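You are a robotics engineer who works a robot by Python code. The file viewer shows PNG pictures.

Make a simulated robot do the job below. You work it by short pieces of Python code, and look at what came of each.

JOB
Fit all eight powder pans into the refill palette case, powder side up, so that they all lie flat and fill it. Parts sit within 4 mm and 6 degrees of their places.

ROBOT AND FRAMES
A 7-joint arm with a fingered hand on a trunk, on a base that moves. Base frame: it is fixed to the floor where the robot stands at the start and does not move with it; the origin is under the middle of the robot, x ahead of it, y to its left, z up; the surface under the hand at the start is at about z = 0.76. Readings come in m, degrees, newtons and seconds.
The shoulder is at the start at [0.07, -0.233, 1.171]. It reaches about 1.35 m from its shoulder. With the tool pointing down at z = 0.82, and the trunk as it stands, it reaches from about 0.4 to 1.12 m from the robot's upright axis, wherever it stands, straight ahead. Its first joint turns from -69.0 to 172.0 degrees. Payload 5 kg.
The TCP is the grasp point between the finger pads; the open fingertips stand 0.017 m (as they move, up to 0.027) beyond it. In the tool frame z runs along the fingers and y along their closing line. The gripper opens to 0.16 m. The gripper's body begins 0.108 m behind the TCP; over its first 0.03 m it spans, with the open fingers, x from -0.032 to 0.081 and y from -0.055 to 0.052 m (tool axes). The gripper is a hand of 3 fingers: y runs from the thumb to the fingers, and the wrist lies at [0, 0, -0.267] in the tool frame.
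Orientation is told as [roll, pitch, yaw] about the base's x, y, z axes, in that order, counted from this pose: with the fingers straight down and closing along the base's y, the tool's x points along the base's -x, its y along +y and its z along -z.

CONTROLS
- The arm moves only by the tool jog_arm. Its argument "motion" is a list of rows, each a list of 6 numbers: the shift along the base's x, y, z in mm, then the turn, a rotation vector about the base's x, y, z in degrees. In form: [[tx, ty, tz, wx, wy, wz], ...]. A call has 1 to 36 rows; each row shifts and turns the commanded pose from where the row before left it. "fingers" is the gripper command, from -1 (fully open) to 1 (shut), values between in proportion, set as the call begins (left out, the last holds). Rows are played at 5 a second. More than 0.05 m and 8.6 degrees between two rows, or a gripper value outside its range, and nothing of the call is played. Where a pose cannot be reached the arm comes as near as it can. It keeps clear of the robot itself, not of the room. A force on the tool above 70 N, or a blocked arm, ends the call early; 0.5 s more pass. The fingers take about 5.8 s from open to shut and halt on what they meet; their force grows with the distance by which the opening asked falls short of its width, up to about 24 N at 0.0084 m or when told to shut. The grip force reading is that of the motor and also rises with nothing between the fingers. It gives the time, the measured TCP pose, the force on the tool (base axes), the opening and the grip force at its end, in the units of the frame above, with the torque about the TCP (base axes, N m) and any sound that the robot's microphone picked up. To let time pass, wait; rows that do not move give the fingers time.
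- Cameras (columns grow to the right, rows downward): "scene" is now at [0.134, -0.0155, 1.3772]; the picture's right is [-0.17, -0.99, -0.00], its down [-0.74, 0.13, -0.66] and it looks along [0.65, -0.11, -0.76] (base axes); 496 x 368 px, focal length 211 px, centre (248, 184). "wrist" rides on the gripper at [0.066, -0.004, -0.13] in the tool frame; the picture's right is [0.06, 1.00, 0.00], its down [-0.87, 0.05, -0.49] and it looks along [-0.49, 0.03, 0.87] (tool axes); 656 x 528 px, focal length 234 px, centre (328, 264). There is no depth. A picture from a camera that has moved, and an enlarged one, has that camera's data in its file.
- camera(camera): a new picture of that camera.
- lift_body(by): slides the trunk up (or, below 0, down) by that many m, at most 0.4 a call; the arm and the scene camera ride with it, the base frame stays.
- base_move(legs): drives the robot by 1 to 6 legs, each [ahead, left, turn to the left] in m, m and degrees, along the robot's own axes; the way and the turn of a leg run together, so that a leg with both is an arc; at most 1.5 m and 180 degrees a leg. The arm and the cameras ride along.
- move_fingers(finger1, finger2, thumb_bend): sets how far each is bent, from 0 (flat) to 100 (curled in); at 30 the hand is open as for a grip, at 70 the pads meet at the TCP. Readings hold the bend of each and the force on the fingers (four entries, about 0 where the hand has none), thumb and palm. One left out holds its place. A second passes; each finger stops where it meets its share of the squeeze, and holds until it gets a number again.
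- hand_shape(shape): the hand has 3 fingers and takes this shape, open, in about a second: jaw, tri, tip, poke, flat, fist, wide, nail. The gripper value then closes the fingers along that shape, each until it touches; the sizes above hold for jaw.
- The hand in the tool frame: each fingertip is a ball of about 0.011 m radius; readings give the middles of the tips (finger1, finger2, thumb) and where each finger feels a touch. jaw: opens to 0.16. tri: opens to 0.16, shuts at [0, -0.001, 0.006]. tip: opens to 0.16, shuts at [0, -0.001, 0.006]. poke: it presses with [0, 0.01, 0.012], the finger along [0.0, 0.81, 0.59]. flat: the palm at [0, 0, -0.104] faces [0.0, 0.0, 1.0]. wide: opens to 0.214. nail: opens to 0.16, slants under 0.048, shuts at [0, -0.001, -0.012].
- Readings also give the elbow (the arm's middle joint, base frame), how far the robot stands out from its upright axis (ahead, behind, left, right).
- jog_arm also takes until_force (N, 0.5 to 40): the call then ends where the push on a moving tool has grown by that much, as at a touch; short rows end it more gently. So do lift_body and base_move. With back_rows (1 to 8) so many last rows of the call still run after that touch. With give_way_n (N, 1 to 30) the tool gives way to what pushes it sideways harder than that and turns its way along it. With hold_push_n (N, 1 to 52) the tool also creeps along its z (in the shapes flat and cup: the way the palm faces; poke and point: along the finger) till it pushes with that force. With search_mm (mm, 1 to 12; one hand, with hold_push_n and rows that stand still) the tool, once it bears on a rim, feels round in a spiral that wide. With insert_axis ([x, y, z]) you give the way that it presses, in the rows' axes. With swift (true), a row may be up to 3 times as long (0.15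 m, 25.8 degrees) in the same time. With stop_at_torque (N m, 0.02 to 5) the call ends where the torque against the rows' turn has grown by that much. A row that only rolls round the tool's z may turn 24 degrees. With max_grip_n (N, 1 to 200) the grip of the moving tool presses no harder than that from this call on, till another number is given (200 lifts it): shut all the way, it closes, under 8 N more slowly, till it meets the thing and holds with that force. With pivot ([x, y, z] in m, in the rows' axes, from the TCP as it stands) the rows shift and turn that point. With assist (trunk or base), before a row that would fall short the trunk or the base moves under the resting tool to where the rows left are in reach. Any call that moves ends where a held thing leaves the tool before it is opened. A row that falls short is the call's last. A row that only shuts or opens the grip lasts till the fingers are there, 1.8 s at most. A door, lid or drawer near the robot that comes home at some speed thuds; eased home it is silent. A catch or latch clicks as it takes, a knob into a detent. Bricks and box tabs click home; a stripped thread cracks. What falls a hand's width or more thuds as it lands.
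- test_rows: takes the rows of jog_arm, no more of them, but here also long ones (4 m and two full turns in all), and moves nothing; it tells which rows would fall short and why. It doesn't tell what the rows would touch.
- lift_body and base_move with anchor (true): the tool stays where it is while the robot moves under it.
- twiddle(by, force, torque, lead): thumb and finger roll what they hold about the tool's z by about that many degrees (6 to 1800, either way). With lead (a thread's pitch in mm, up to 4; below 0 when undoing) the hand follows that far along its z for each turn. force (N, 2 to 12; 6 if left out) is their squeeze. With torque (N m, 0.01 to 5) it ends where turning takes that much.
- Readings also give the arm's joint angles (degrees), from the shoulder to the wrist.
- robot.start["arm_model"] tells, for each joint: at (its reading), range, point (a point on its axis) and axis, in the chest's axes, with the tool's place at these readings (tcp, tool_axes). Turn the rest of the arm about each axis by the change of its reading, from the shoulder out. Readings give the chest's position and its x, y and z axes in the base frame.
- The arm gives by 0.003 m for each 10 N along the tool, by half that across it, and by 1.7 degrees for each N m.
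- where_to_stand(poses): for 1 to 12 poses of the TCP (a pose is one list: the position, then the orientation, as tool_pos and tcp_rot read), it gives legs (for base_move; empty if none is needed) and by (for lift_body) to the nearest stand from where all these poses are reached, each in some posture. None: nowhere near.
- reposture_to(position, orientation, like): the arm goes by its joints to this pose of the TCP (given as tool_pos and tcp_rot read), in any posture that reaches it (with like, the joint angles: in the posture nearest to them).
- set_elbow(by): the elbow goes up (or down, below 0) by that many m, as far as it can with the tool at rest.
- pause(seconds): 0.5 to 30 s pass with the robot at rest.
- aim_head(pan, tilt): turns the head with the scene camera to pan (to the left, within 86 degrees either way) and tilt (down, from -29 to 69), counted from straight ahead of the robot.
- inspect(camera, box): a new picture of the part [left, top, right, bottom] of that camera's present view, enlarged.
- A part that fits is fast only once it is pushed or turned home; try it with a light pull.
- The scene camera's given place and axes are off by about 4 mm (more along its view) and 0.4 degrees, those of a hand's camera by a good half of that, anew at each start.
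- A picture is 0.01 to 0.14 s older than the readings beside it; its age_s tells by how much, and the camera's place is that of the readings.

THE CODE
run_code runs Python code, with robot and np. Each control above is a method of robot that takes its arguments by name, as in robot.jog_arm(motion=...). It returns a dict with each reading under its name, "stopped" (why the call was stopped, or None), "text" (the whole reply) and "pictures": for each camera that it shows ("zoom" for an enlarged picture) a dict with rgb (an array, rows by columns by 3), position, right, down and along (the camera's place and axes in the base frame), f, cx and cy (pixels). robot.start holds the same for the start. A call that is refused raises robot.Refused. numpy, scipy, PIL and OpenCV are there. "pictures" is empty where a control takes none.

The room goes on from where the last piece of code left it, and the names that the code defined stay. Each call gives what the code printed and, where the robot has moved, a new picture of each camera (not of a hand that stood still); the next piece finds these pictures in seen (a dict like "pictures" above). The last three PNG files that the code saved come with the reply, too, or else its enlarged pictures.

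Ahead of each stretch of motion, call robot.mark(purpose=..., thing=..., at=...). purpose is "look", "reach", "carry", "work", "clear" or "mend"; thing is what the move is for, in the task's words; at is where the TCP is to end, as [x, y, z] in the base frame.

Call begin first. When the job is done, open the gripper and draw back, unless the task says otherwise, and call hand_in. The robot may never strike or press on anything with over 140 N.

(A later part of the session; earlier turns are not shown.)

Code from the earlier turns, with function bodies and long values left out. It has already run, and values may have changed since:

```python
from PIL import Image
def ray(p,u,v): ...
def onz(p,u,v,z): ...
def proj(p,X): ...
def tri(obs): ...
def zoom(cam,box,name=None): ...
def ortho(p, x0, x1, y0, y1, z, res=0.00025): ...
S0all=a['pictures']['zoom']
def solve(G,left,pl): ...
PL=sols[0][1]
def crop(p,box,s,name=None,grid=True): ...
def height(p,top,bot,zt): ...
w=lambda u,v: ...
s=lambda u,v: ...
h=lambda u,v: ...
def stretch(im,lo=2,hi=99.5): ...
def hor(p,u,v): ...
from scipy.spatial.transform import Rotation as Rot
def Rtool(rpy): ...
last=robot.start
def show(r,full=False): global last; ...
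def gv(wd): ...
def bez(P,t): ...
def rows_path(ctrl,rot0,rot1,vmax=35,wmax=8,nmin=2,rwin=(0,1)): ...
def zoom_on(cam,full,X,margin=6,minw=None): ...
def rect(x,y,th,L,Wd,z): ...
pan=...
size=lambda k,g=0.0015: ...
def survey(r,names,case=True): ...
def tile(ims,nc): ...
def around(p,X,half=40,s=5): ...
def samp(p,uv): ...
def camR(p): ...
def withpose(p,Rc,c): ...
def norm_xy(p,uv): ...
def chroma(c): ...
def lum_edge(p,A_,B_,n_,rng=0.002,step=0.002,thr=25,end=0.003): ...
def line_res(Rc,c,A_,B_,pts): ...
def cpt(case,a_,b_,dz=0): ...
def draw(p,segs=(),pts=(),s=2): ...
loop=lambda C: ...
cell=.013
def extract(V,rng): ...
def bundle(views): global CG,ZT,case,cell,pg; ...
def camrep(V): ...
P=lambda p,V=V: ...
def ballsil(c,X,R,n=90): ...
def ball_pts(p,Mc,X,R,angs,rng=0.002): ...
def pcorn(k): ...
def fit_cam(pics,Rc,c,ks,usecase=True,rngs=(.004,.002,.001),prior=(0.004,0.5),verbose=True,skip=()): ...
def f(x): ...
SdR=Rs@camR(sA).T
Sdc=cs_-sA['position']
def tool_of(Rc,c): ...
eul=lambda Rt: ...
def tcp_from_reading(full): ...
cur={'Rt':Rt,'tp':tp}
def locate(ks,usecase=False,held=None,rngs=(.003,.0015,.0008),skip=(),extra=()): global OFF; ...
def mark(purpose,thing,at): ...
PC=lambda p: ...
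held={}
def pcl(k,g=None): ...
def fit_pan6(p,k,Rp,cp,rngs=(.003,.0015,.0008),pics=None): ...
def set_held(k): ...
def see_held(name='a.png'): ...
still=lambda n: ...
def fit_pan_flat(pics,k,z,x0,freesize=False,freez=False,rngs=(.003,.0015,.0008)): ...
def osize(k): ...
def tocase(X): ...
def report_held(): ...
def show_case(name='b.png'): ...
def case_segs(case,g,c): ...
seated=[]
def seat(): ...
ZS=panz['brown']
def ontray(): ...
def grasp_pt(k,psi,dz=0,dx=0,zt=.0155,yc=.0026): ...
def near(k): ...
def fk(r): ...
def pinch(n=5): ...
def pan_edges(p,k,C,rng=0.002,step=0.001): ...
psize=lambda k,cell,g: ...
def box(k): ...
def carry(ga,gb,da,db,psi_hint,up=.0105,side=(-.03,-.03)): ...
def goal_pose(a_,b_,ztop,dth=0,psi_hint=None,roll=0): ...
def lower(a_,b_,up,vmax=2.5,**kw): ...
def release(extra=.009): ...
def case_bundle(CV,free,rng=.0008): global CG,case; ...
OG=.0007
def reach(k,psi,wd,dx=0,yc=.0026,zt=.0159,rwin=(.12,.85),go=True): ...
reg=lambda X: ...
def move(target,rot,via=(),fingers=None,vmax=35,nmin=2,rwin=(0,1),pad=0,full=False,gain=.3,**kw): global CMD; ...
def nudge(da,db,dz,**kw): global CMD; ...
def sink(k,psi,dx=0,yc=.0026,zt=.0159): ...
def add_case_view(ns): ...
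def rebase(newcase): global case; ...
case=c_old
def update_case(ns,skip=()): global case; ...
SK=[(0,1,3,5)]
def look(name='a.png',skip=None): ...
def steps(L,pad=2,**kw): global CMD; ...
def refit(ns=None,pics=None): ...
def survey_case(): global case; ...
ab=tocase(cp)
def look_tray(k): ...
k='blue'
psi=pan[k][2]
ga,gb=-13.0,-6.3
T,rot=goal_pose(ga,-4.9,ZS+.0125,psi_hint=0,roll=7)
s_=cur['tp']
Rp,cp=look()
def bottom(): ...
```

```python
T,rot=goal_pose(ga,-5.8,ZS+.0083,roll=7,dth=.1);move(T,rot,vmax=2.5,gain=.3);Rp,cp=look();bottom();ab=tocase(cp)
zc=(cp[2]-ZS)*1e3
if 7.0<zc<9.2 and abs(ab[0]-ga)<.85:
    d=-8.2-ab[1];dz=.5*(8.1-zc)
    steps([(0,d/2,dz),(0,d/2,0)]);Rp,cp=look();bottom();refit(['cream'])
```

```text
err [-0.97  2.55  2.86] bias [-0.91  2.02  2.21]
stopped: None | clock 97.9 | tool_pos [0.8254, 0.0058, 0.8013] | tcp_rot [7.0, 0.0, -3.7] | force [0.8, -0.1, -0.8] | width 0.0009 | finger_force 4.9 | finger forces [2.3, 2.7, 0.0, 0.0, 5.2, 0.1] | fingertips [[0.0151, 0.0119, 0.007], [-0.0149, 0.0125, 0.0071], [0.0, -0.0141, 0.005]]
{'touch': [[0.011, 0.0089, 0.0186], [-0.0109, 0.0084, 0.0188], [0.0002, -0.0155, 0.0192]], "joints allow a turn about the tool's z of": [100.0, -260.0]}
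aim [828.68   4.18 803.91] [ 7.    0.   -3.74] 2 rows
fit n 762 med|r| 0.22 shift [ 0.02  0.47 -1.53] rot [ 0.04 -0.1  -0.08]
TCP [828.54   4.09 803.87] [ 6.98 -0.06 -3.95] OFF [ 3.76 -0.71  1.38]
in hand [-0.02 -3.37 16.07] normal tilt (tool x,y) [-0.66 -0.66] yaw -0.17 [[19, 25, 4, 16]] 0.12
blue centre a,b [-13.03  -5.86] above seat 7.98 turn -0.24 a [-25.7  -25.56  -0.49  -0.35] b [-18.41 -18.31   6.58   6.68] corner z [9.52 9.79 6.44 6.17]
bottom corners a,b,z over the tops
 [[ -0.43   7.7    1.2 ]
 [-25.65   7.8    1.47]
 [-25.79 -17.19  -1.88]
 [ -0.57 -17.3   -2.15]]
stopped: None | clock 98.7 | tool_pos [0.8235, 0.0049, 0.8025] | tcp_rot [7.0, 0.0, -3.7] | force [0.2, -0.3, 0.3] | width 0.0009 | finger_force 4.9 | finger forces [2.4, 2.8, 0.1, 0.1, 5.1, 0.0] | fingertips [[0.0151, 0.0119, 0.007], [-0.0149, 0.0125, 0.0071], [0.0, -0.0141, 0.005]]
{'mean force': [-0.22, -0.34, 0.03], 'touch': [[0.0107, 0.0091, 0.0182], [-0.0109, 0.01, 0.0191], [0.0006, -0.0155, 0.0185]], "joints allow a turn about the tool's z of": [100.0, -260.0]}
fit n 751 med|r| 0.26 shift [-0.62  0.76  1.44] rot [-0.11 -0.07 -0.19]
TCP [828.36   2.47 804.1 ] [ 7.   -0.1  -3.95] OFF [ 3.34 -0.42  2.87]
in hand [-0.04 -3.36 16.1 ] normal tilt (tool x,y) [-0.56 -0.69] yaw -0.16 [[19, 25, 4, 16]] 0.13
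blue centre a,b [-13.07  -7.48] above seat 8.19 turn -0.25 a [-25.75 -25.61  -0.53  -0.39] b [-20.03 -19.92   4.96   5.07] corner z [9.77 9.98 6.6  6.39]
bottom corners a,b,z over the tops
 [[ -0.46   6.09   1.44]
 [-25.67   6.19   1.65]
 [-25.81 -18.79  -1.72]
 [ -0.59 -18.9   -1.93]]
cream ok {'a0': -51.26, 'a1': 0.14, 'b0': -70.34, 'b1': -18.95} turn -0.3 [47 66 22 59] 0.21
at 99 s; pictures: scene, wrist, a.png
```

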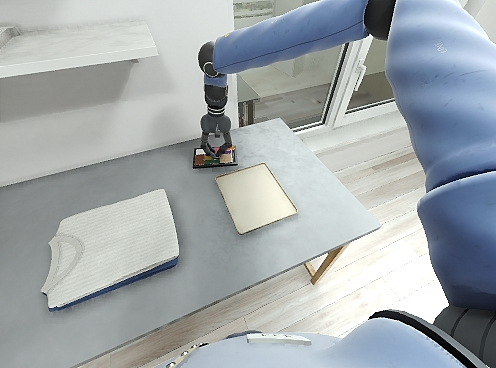

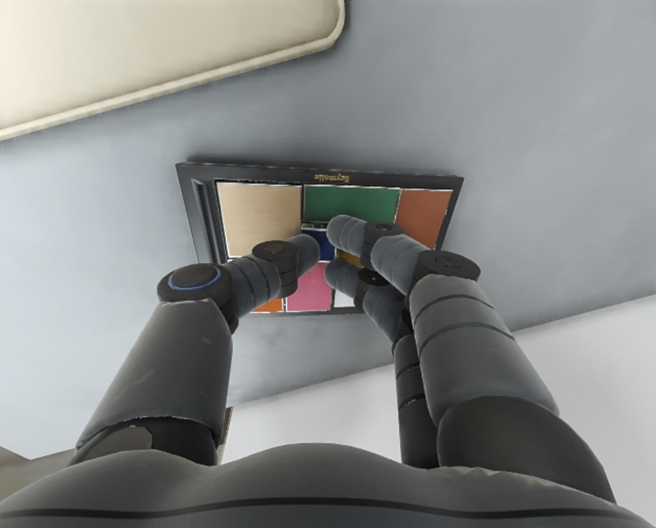

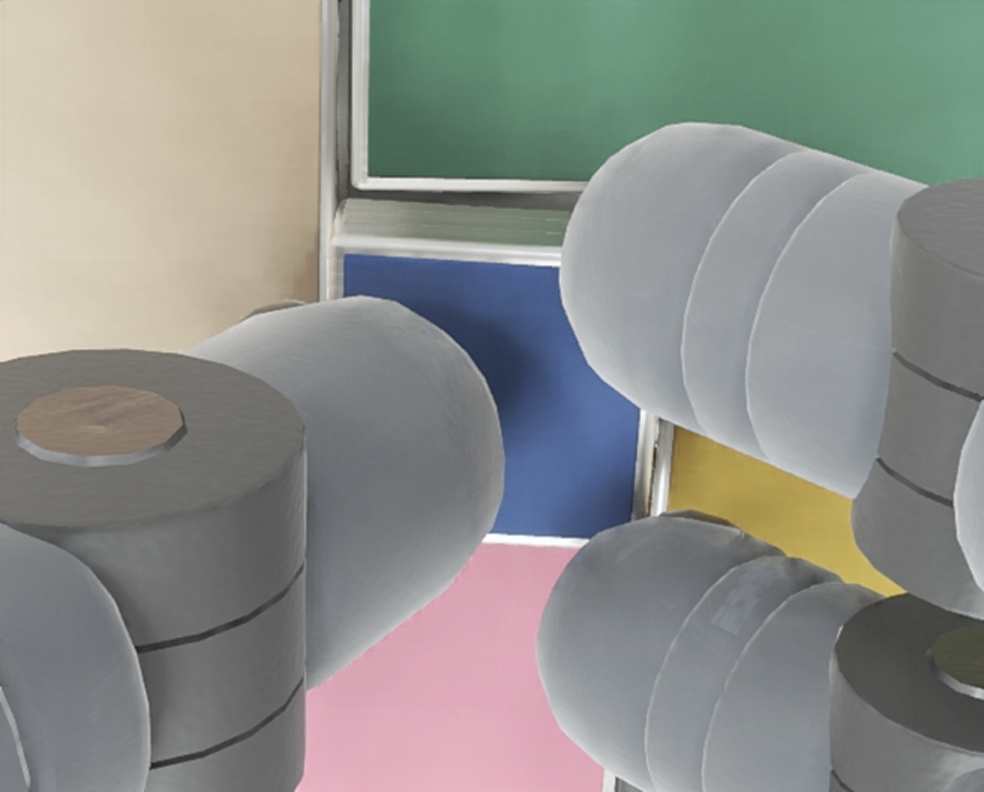

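```python
T,rot=goal_pose(ga,-6.8,ZS+.0038,roll=0,dth=0);move(T,rot,vmax=2,nmin=5,gain=.3,pad=2);Rp,cp=look();bottom();ab=tocase(cp)
if cp[2]-ZS<.0052 and abs(np.array(last['mean force'])).max()<1.2:
    release();refit()
```

```text
err [-1.08  2.64  2.33] bias [-0.97  2.21  2.25]
stopped: None | clock 100.4 | tool_pos [0.8258, 0.0064, 0.7967] | tcp_rot [0.1, 0.0, -3.8] | force [1.1, 0.9, -0.1] | width 0.001 | finger_force 5.4 | finger forces [2.3, 2.9, 0.0, 0.0, 5.4, 0.0] | fingertips [[0.0151, 0.0119, 0.007], [-0.0149, 0.0125, 0.0071], [0.0, -0.0141, 0.005]]
{'mean force': [0.19, 0.54, -0.15], 'touch': [[0.0106, 0.01, 0.0191], [-0.011, 0.0103, 0.0184], [-0.0001, -0.0164, 0.0193]], "joints allow a turn about the tool's z of": [100.0, -260.0]}
aim [828.62   5.12 799.42] [ 0.    0.   -3.64] 7 rows
fit n 695 med|r| 0.25 shift [0.44 0.26 0.  ] rot [ 0.   -0.14 -0.17]
TCP [828.16   4.59 798.77] [ 0.07 -0.07 -3.95] OFF [ 4.09 -0.35  3.04]
in hand [ 0.09 -3.18 15.85] normal tilt (tool x,y) [-0.69 -0.71] yaw -0.12 [[19, 25, 4, 15]] 0.15
blue centre a,b [-13.55  -7.17] above seat 3.38 turn -0.29 a [-26.22 -26.09  -1.01  -0.88] b [-19.84 -19.71   5.38   5.5 ] corner z [3.42 3.69 3.34 3.07]
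bottom corners a,b,z over the tops
 [[ -0.97   5.49  -4.98]
 [-26.18   5.62  -4.71]
 [-26.31 -19.6   -5.06]
 [ -1.1  -19.72  -5.33]]
stopped: None | clock 101.3 | tool_pos [0.8257, 0.0064, 0.7967] | tcp_rot [0.1, 0.0, -3.8] | force [-0.1, -0.5, 0.0] | width 0.0106 | finger_force 0.1 | finger forces [0.1, 0.0, 0.1, 0.0, 0.1, 0.0] | fingertips [[0.0156, 0.0148, 0.0062], [-0.0153, 0.0149, 0.0059], [-0.0002, -0.0173, 0.0054]]
{'mean force': [0.32, -0.02, -0.11], "joints allow a turn about the tool's z of": [100.0, -260.0]}
fit n 754 med|r| 0.23 shift [-0.21  0.11 -0.2 ] rot [ 0.01 -0.13 -0.17]
TCP [828.13   4.59 798.83] [ 0.07 -0.06 -3.96] OFF [ 4.15 -0.41  2.99]
in hand [-0.98 -2.96 19.14] normal tilt (tool x,y) [-0.05  0.09] yaw -1.19 [[25, 31, 7, 22]] 0.15
blue centre a,b [-12.51  -6.94] above seat 0.15 turn -1.36 a [-25.41 -24.82  -0.2    0.39] b [-19.84 -19.24   5.37   5.96] corner z [0.15 0.15 0.16 0.16]
flat fit [-12.5   -6.94] z-seat 0.13 [15 18  5 13] 0.12
{'a0': np.float64(-25.4), 'a1': np.float64(0.4), 'b0': np.float64(-19.84), 'b1': np.float64(5.96)}
brown ok {'a0': -51.62, 'a1': 12.48, 'b0': 46.2, 'b1': 84.38} turn -0.01 [47 34 19  0] 0.08
green ok {'a0': -51.93, 'a1': -26.61, 'b0': -18.04, 'b1': 46.09} turn -0.09 [47 17 73 35] 0.17
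yellow hidden {'a0': -26.32, 'a1': 11.86, 'b0': 7.42, 'b1': 45.59} turn -0.45 [ 0  0 24  9] 0.24
orange ok {'a0': 26.36, 'a1': 51.61, 'b0': -84.31, 'b1': -33.16} turn -0.03 [ 0  0 26 15] 0.13
purple hidden {'a0': 1.63, 'a1': 26.95, 'b0': -71.23, 'b1': -32.98} turn 0.17 [0 0 0 0] 0.0
pink ok {'a0': 0.67, 'a1': 51.85, 'b0': -31.91, 'b1': 6.33} turn 0.07 [67 64 20 44] 0.12
cream ok {'a0': -51.23, 'a1': 0.01, 'b0': -71.19, 'b1': -19.94} turn -0.13 [47 64 16 56] 0.16
blue ok {'a0': -25.4, 'a1': 0.34, 'b0': -19.85, 'b1': 5.89} turn -1.19 [60 43 14 58] 0.36
at 101 s; pictures: scene, wrist, a.png
```

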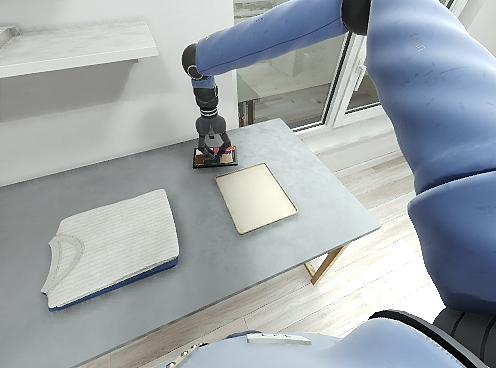

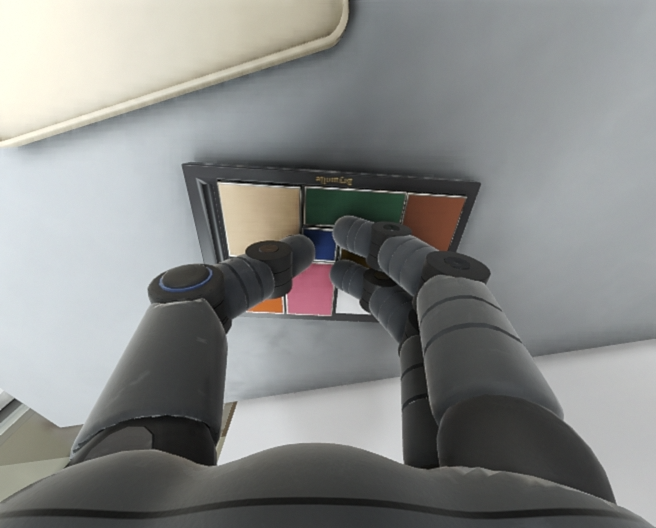

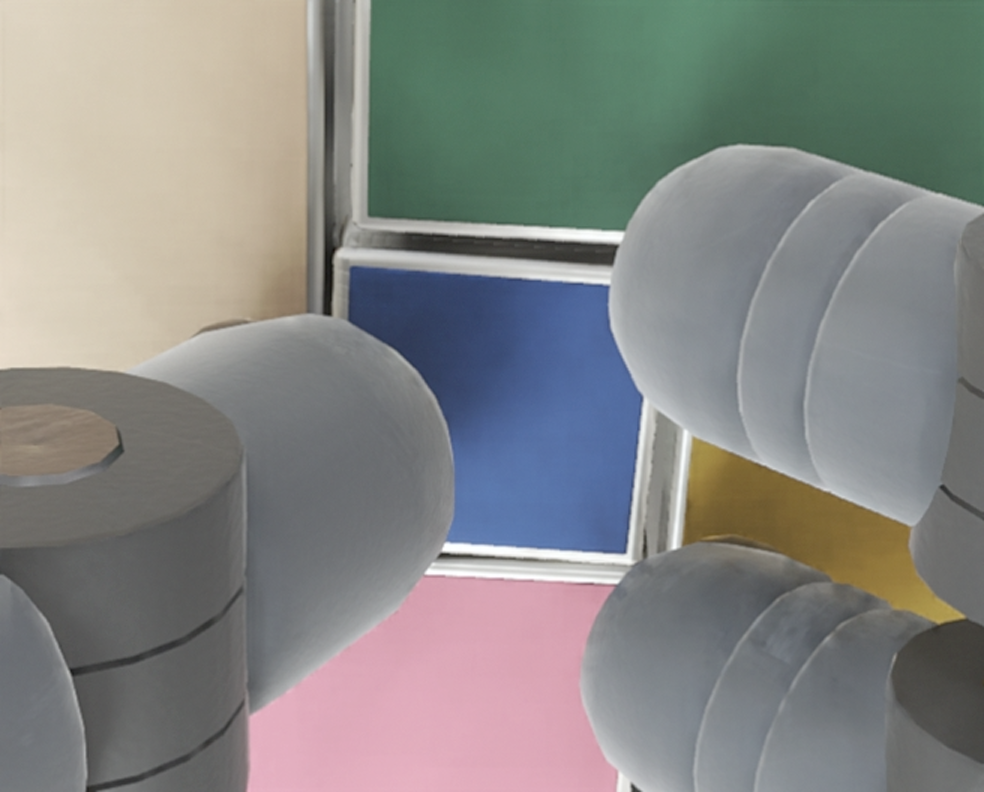

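```python
prev=dict(cur);T=np.array([.72,-.045,.885]);s_=cur['tp']
mark('clear','refill palette case',T)
move(T,[0,0,0],via=[s_+[0,0,.035],s_+[-.02,-.04,.06]],fingers=-1,vmax=12,rwin=(.2,1),pad=12,full=True)
locate(seated,True,rngs=(.003,.0012,.0006),skip=SK[0])
ws=[PC(p) for p in cur['pics']]
sZ=zoom('scene',[174,127,256,189])
Rs2,cs2,O=fit_cam([sZ],SdR@camR(sZ),sZ['position']+Sdc,seated,True,(.003,.0015,.001),skip=SK[0]);sq=withpose(sZ,Rs2,cs2)
for n in seated:
    Rp,cp,n_,e=fit_pan6(None,n,Rot.from_euler('z',pan[n][2],degrees=True).as_matrix(),np.array([*pan[n][:2],ZS]),rngs=(.0015,.001),pics=ws+[sq]+[withpose(p,prev['Rc'],prev['c']) for p in prev['pics']])
    u,v,w_,h_=PL[n];nom=np.array([v+h_/2-4,6.5-u-w_/2])*cell*1e3
    print(n,'off place mm',np.round(tocase(cp)-nom,1),'turn',round((np.degrees(np.arctan2(Rp[1,0],Rp[0,0]))-case[2]+45)%90-45,1),'top over rim',round((cp[2]-case[3])*1e3,2),'tilt',round(np.degrees(np.arccos(Rp[2,2])),2),round(e,2))
Image.fromarray(zoom_on('wrist',cur['full'],rect(*case[:3],.125,.19,case[3]),6)['rgb']).resize((1312,1056),Image.LANCZOS).save('a.png')
Image.fromarray(sZ['rgb']).resize((992,736),Image.LANCZOS).save('b.png')
Image.fromarray(np.hstack([S0all['rgb'],zoom('scene',[180,130,310,240])['rgb']])).save('c.png')
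```

```text
err [-1.46  1.68  1.65] bias [-0.28  2.24  2.1 ]
stopped: None | clock 107.4 | tool_pos [0.7151, -0.044, 0.8829] | tcp_rot [0.3, -0.1, 0.2] | force [-0.5, 0.0, 1.0] | width 0.1593 | finger_force 0.2 | finger forces [0.0, 0.0, 0.0, 0.0, 0.1, 0.0] | fingertips [[0.0145, 0.0908, 0.006], [-0.0139, 0.091, 0.0064], [0.0007, -0.0924, 0.0047]] | joint angles [114.8, 23.2, -114.8, 108.4, -69.0, 16.7, 83.2] | elbow [0.5561, -0.4209, 1.3767] | chest position [0.0059, -0.0023, 1.1694] | robot x, y, heading [-0.0032, -0.0003, 0.0]
{'mean force': [-0.15, -0.12, 0.14], "joints allow a turn about the tool's z of": [90.0, -260.0]}
aim [720. -45. 885.] [0 0 0] 30 rows
fit n 3324 med|r| 0.19 shift [-1.62 -0.71  0.81] rot [-0.1  -0.04 -0.09]
TCP [719.09 -44.71 885.32] [ 0.26 -0.08  0.06] OFF [ 2.62 -1.46  3.84]
fit n 1214 med|r| 0.14 shift [-1.97  0.5  -1.87] rot [ 0.12 -0.14 -0.1 ]
brown off place mm [-0.1  0.5] turn -0.1 top over rim 3.04 tilt 0.15 0.09
green off place mm [-0.4  1.1] turn -0.1 top over rim 3.01 tilt 0.27 0.11
yellow off place mm [-0.7  0.6] turn -0.0 top over rim 2.93 tilt 0.15 0.08
orange off place mm [ 0.3 -0.4] turn -0.1 top over rim 3.03 tilt 0.39 0.1
purple off place mm [ 1.4 -0.2] turn 0.1 top over rim 2.44 tilt 0.5 0.14
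pink off place mm [0.4 0.2] turn 0.0 top over rim 2.96 tilt 0.18 0.1
cream off place mm [ 0.4 -0.3] turn -0.1 top over rim 2.94 tilt 0.02 0.12
blue off place mm [ 0.4 -0.5] turn -1.3 top over rim 3.24 tilt 0.7 0.17
at 107 s; pictures: scene, wrist, a.png, b.png, c.png
```

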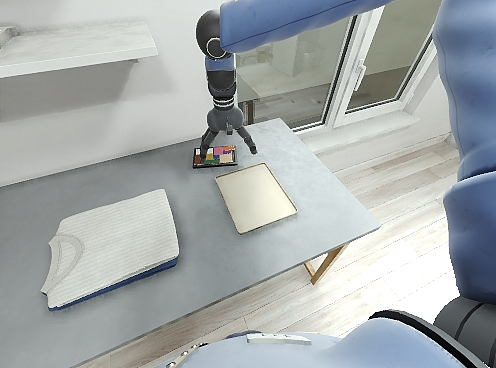

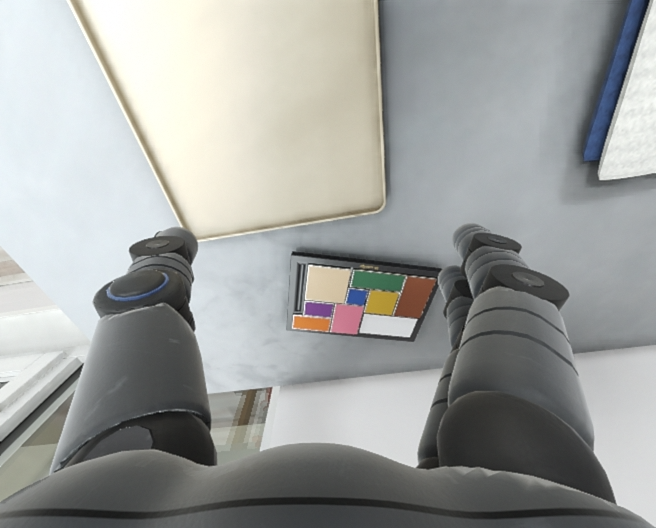

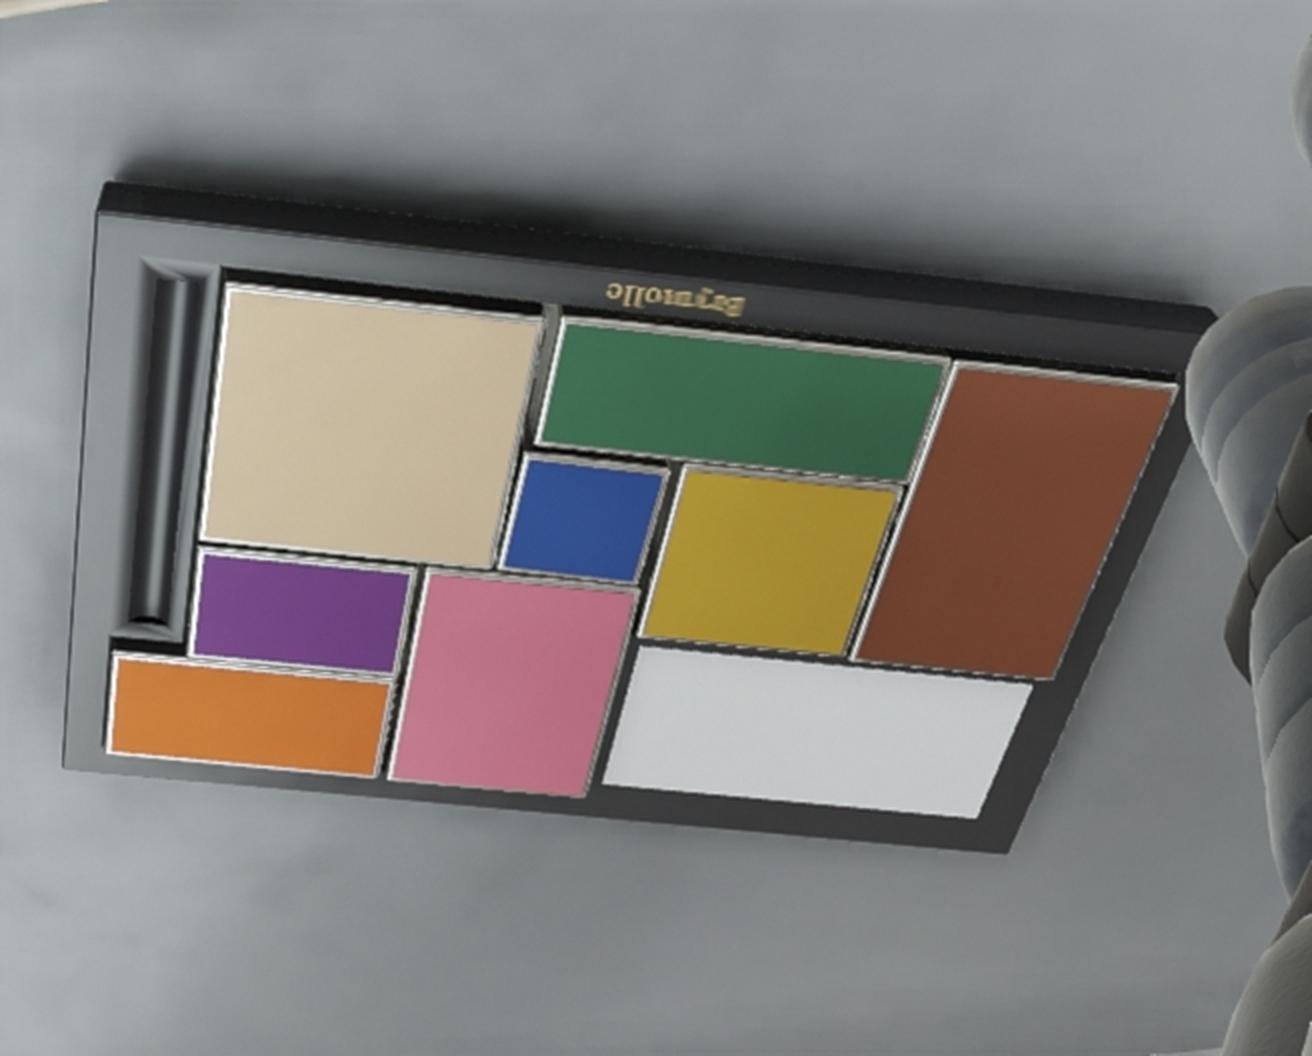

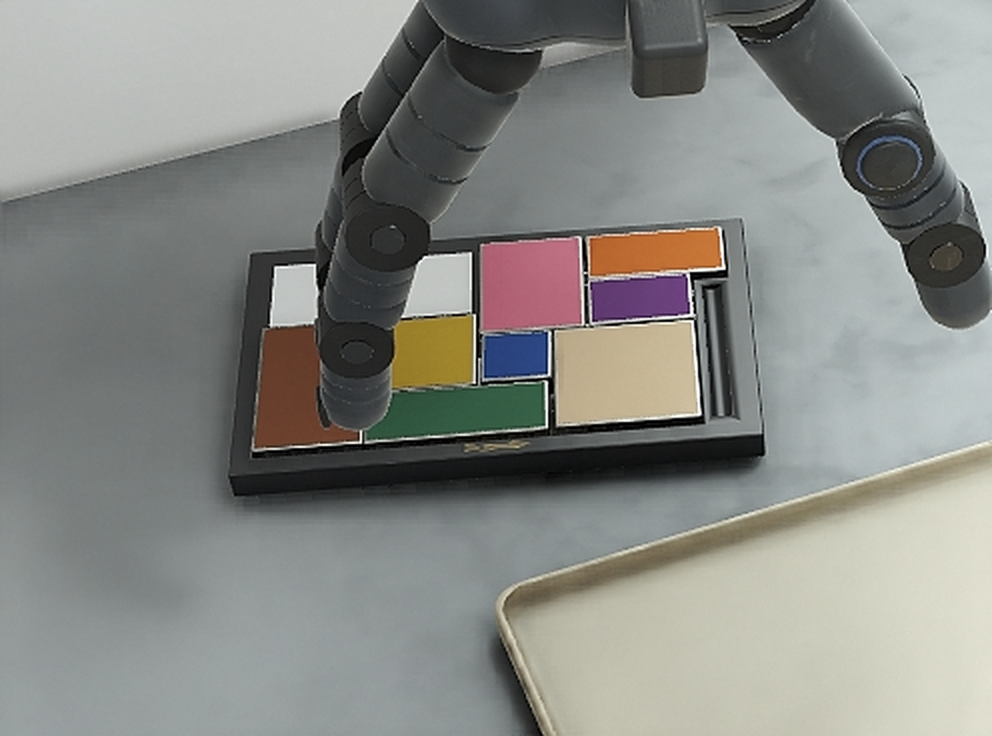

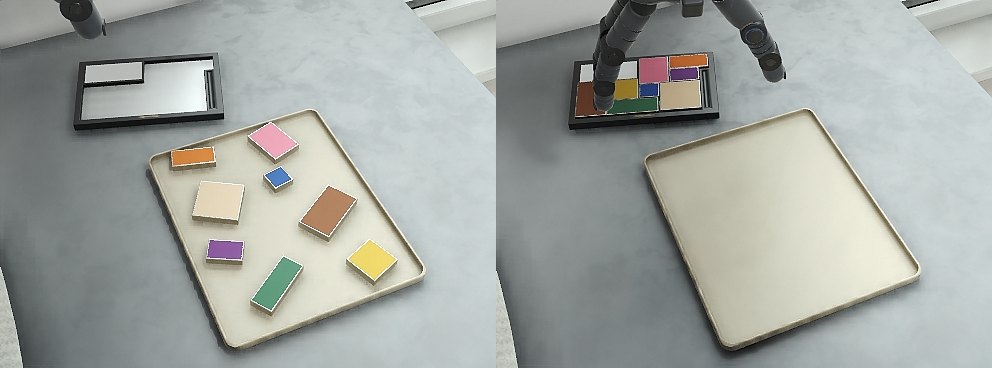

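Request:
hand_in()

```text
Handed in.
```

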